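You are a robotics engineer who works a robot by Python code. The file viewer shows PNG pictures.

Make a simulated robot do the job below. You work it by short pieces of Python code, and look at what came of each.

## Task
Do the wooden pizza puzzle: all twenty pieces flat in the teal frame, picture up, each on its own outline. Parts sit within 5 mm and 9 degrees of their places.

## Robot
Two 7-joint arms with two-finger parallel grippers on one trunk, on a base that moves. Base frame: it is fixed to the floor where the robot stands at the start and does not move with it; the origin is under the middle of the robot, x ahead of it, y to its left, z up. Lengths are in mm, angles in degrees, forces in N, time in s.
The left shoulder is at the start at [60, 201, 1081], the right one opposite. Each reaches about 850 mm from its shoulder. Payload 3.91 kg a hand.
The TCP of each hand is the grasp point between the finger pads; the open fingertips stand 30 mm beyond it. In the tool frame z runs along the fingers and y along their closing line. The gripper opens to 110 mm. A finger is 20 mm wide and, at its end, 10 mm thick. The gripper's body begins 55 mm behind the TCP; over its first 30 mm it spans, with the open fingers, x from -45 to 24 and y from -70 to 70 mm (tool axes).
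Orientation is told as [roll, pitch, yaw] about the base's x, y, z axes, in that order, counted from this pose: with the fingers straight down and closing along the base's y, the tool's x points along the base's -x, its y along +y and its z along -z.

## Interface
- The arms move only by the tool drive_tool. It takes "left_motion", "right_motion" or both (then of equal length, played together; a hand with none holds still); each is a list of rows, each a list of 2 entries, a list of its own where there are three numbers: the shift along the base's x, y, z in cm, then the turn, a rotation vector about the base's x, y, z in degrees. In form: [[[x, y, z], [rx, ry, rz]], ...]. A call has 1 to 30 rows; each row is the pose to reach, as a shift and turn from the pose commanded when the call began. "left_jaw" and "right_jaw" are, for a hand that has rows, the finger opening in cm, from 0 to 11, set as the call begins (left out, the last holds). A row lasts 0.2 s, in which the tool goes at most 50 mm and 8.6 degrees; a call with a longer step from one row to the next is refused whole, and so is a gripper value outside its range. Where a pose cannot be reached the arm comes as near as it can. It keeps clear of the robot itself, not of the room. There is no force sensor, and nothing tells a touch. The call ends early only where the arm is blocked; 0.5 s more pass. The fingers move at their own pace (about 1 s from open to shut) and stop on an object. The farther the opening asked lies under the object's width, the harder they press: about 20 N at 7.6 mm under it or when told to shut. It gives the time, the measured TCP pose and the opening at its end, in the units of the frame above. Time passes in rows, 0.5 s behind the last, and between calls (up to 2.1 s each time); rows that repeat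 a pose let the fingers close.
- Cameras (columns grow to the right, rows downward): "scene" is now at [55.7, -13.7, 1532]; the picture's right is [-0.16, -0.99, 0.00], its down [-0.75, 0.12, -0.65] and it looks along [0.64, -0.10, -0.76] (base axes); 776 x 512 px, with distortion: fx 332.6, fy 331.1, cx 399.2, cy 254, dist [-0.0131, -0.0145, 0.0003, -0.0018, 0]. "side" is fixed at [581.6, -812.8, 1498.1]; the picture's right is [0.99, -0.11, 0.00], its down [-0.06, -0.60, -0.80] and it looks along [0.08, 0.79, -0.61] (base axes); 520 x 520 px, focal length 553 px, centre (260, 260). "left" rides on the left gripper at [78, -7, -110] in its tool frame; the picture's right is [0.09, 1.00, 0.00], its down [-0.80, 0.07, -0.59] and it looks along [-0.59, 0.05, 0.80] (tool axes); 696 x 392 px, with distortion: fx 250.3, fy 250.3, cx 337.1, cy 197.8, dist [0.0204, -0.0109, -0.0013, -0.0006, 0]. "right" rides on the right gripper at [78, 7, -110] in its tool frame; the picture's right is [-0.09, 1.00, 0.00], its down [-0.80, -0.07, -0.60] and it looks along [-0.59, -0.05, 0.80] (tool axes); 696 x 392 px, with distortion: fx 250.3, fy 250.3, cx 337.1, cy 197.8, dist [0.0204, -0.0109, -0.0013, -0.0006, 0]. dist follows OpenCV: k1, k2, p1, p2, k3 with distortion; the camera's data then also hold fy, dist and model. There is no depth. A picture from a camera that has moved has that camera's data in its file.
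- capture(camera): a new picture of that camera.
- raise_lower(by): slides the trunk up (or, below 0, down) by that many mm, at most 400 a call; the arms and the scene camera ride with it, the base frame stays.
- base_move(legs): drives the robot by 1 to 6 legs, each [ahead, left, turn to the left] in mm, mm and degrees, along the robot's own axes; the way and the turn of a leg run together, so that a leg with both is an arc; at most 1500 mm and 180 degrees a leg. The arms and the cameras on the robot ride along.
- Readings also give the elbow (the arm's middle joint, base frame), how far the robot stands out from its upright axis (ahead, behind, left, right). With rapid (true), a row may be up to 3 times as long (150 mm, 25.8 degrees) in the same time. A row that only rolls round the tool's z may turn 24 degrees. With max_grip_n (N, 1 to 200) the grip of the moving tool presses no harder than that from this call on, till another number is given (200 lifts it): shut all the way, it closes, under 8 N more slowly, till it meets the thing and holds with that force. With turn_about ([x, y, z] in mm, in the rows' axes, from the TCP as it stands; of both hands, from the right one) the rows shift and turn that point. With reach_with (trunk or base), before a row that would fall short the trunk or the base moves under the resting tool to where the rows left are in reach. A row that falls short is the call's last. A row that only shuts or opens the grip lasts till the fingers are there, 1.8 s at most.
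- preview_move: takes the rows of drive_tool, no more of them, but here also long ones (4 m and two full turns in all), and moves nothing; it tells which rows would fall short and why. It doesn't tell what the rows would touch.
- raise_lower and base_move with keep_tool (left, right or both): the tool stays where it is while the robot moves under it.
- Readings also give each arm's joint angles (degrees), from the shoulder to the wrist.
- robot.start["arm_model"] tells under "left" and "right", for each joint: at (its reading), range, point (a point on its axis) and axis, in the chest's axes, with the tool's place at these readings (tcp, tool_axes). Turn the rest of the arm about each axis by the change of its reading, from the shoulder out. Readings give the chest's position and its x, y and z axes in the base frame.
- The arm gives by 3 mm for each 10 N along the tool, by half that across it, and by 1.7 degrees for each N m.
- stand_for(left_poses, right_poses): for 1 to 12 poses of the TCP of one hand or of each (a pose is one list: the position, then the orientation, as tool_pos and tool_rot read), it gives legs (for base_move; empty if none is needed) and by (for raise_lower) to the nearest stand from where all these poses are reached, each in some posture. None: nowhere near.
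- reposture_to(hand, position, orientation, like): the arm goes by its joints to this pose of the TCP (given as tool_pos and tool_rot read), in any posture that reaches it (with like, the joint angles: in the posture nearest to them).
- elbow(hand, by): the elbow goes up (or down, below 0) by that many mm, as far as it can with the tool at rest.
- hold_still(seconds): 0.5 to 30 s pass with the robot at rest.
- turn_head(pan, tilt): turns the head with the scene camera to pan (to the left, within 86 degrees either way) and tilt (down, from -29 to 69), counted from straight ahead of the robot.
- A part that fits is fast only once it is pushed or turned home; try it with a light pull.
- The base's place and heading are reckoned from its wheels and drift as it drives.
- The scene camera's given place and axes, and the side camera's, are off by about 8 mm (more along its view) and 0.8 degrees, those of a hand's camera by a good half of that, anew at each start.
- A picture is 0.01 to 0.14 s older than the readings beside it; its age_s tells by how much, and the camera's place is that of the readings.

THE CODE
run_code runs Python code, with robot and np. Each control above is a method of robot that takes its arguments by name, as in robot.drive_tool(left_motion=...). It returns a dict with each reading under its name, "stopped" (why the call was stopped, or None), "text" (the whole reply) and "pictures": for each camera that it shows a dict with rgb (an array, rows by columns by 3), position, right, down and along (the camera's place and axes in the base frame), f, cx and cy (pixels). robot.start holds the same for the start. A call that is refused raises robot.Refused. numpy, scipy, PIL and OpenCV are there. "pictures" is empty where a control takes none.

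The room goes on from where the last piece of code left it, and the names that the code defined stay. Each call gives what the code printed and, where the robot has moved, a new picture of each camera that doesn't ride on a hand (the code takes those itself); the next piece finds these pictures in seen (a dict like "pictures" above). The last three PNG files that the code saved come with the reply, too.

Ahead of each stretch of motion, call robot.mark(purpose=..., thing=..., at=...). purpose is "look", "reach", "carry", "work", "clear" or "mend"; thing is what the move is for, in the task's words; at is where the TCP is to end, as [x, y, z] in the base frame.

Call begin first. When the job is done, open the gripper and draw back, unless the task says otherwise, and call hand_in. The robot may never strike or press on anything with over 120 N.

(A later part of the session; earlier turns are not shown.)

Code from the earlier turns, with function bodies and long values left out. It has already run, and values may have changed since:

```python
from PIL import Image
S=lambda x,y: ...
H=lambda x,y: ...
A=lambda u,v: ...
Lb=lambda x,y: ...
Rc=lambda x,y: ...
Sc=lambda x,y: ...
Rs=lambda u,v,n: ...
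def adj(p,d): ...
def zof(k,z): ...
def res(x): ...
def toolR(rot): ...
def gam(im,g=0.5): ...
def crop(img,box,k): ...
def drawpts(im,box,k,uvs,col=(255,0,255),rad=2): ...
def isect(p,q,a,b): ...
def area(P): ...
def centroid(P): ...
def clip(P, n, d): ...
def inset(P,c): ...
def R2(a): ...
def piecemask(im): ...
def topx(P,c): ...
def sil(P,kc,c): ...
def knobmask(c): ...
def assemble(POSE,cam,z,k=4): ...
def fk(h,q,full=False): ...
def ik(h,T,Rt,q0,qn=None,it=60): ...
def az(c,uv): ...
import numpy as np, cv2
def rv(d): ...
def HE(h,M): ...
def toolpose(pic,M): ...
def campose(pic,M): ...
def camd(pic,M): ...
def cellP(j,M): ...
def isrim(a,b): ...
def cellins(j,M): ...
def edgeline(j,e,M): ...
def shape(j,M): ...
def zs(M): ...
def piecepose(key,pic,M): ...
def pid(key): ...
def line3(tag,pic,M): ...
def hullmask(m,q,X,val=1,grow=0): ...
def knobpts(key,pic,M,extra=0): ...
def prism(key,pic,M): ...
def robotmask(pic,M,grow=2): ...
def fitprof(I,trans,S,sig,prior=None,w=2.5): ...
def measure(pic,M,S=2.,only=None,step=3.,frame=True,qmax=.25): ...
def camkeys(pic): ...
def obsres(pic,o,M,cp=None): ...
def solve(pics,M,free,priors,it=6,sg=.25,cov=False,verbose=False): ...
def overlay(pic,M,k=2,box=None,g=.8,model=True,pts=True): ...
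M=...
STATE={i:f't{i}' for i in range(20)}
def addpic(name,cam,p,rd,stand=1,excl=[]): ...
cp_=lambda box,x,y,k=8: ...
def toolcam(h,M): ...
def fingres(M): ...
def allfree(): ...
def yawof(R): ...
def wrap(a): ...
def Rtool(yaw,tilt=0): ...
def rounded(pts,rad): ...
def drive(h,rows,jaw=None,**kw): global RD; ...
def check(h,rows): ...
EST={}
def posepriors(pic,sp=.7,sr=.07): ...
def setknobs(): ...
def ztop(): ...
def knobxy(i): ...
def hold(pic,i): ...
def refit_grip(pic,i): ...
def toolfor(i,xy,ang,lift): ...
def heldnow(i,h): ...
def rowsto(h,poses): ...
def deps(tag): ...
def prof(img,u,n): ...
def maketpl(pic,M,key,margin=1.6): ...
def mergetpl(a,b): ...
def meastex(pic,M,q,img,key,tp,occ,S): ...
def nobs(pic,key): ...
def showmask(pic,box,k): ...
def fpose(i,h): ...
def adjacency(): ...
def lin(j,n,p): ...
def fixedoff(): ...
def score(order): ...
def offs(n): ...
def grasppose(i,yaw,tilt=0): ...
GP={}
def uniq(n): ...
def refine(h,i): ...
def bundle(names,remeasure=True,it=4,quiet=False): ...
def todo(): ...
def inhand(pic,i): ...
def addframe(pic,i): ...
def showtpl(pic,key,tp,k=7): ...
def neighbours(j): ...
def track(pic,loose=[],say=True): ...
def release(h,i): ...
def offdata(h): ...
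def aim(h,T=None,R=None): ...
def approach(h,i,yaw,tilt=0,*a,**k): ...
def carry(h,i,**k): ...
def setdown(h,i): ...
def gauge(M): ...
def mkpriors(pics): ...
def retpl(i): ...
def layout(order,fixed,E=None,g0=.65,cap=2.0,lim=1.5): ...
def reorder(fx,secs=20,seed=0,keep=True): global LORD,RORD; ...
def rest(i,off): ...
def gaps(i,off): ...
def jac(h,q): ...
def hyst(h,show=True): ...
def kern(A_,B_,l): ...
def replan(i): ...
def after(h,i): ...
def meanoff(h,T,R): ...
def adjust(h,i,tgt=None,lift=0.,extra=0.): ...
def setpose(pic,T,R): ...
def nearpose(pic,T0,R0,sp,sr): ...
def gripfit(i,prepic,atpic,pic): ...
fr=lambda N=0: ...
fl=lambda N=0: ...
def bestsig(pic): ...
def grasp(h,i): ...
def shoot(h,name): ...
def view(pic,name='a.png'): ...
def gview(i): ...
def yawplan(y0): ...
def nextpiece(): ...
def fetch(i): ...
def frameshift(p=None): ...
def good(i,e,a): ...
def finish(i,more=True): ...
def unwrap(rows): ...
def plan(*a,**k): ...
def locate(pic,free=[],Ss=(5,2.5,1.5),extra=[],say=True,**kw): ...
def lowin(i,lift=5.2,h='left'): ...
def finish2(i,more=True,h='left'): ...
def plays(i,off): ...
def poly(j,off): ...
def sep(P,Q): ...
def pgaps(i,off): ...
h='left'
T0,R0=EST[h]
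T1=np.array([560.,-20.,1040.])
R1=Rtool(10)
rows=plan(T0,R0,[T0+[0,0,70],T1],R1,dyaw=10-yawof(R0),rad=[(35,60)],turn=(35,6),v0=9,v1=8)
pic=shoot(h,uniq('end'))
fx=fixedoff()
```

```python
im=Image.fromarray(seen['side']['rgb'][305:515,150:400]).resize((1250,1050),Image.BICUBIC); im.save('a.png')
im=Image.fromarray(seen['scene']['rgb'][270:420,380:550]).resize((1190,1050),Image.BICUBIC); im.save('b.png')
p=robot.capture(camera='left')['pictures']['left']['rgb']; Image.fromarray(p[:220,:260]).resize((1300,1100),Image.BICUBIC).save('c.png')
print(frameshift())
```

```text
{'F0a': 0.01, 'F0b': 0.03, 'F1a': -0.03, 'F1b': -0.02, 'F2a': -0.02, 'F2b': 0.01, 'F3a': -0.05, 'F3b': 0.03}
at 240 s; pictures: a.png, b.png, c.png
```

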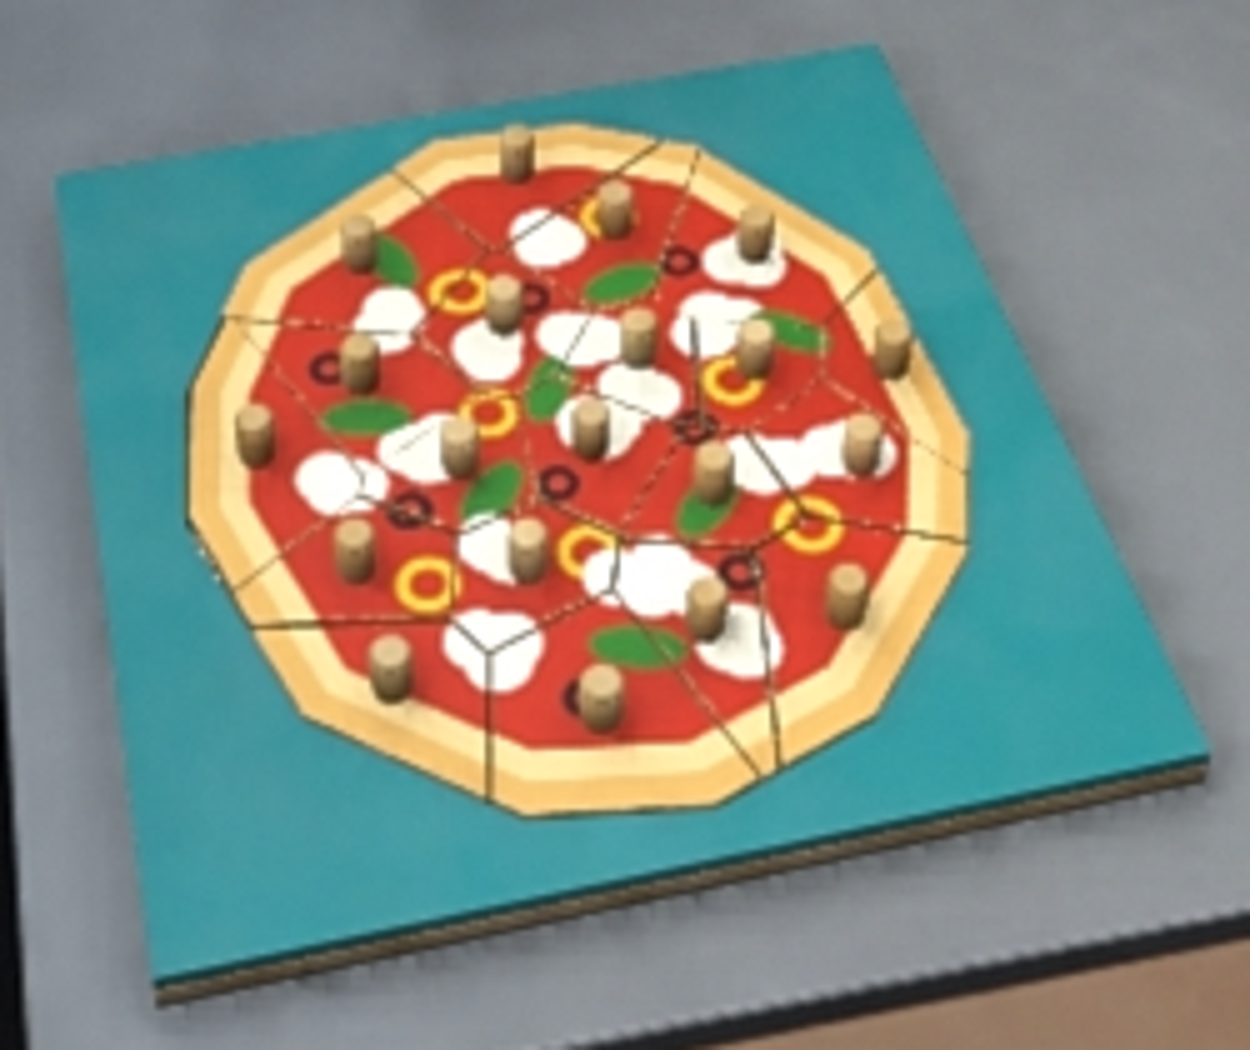

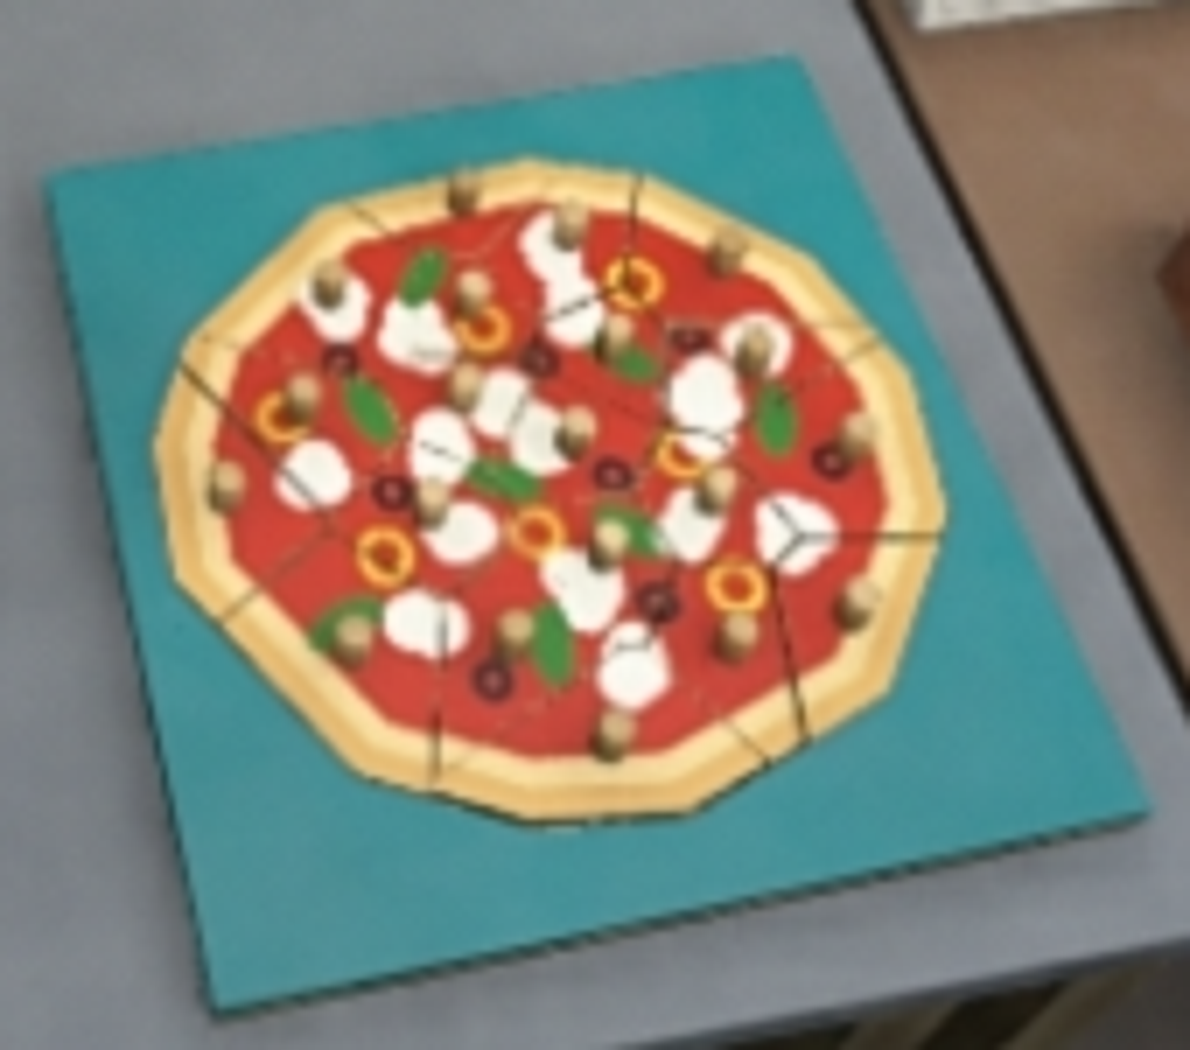

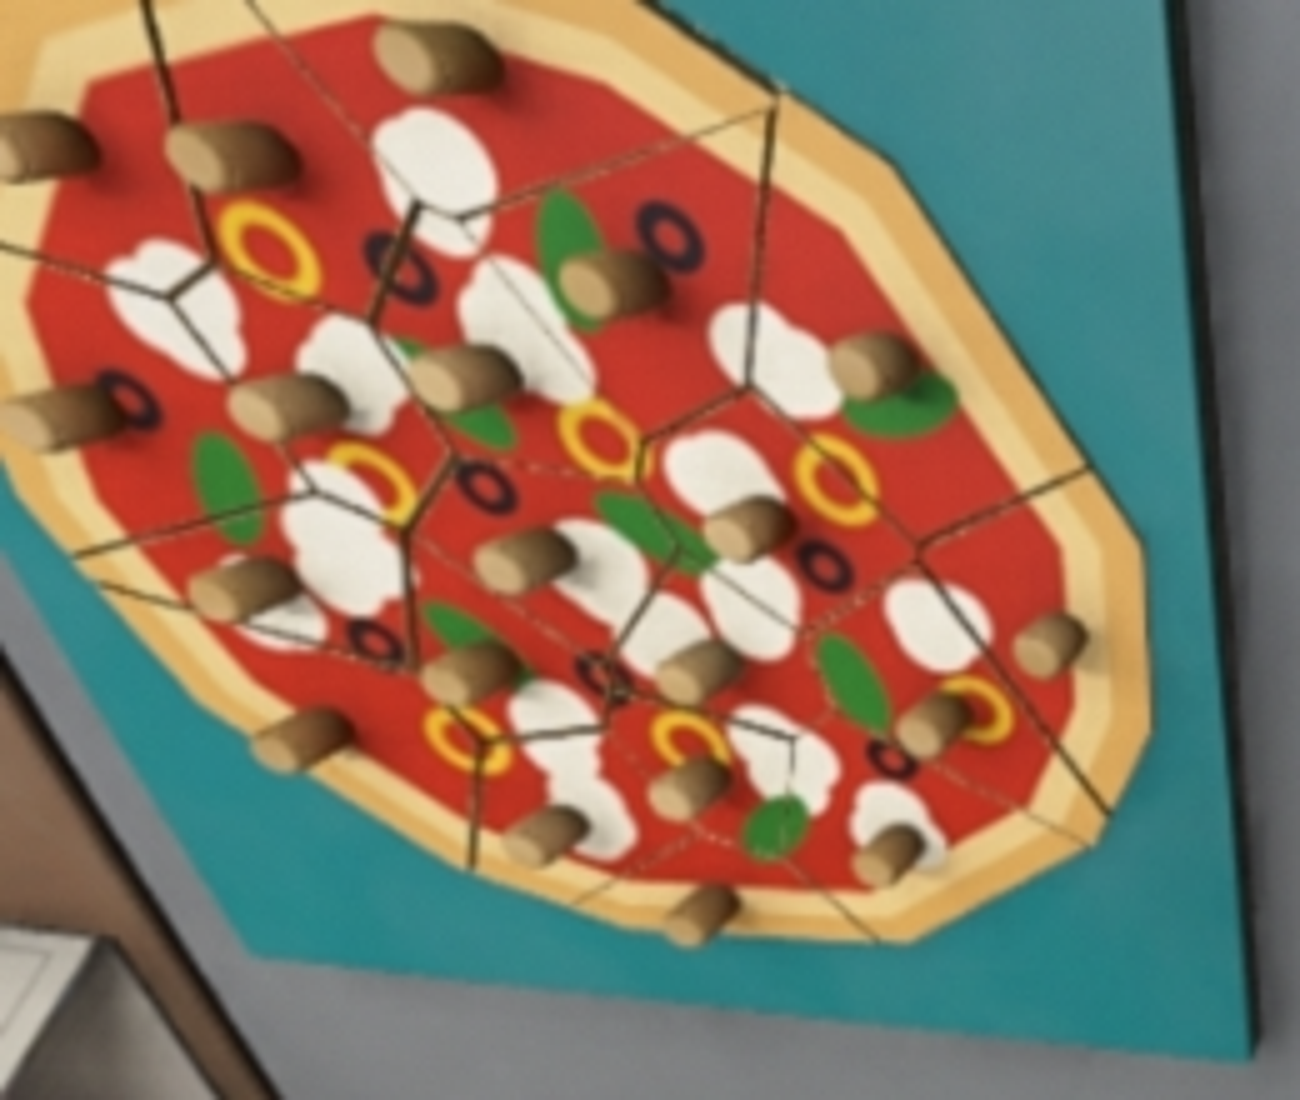

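Request:
hand_in()

```text
Handed in.
```

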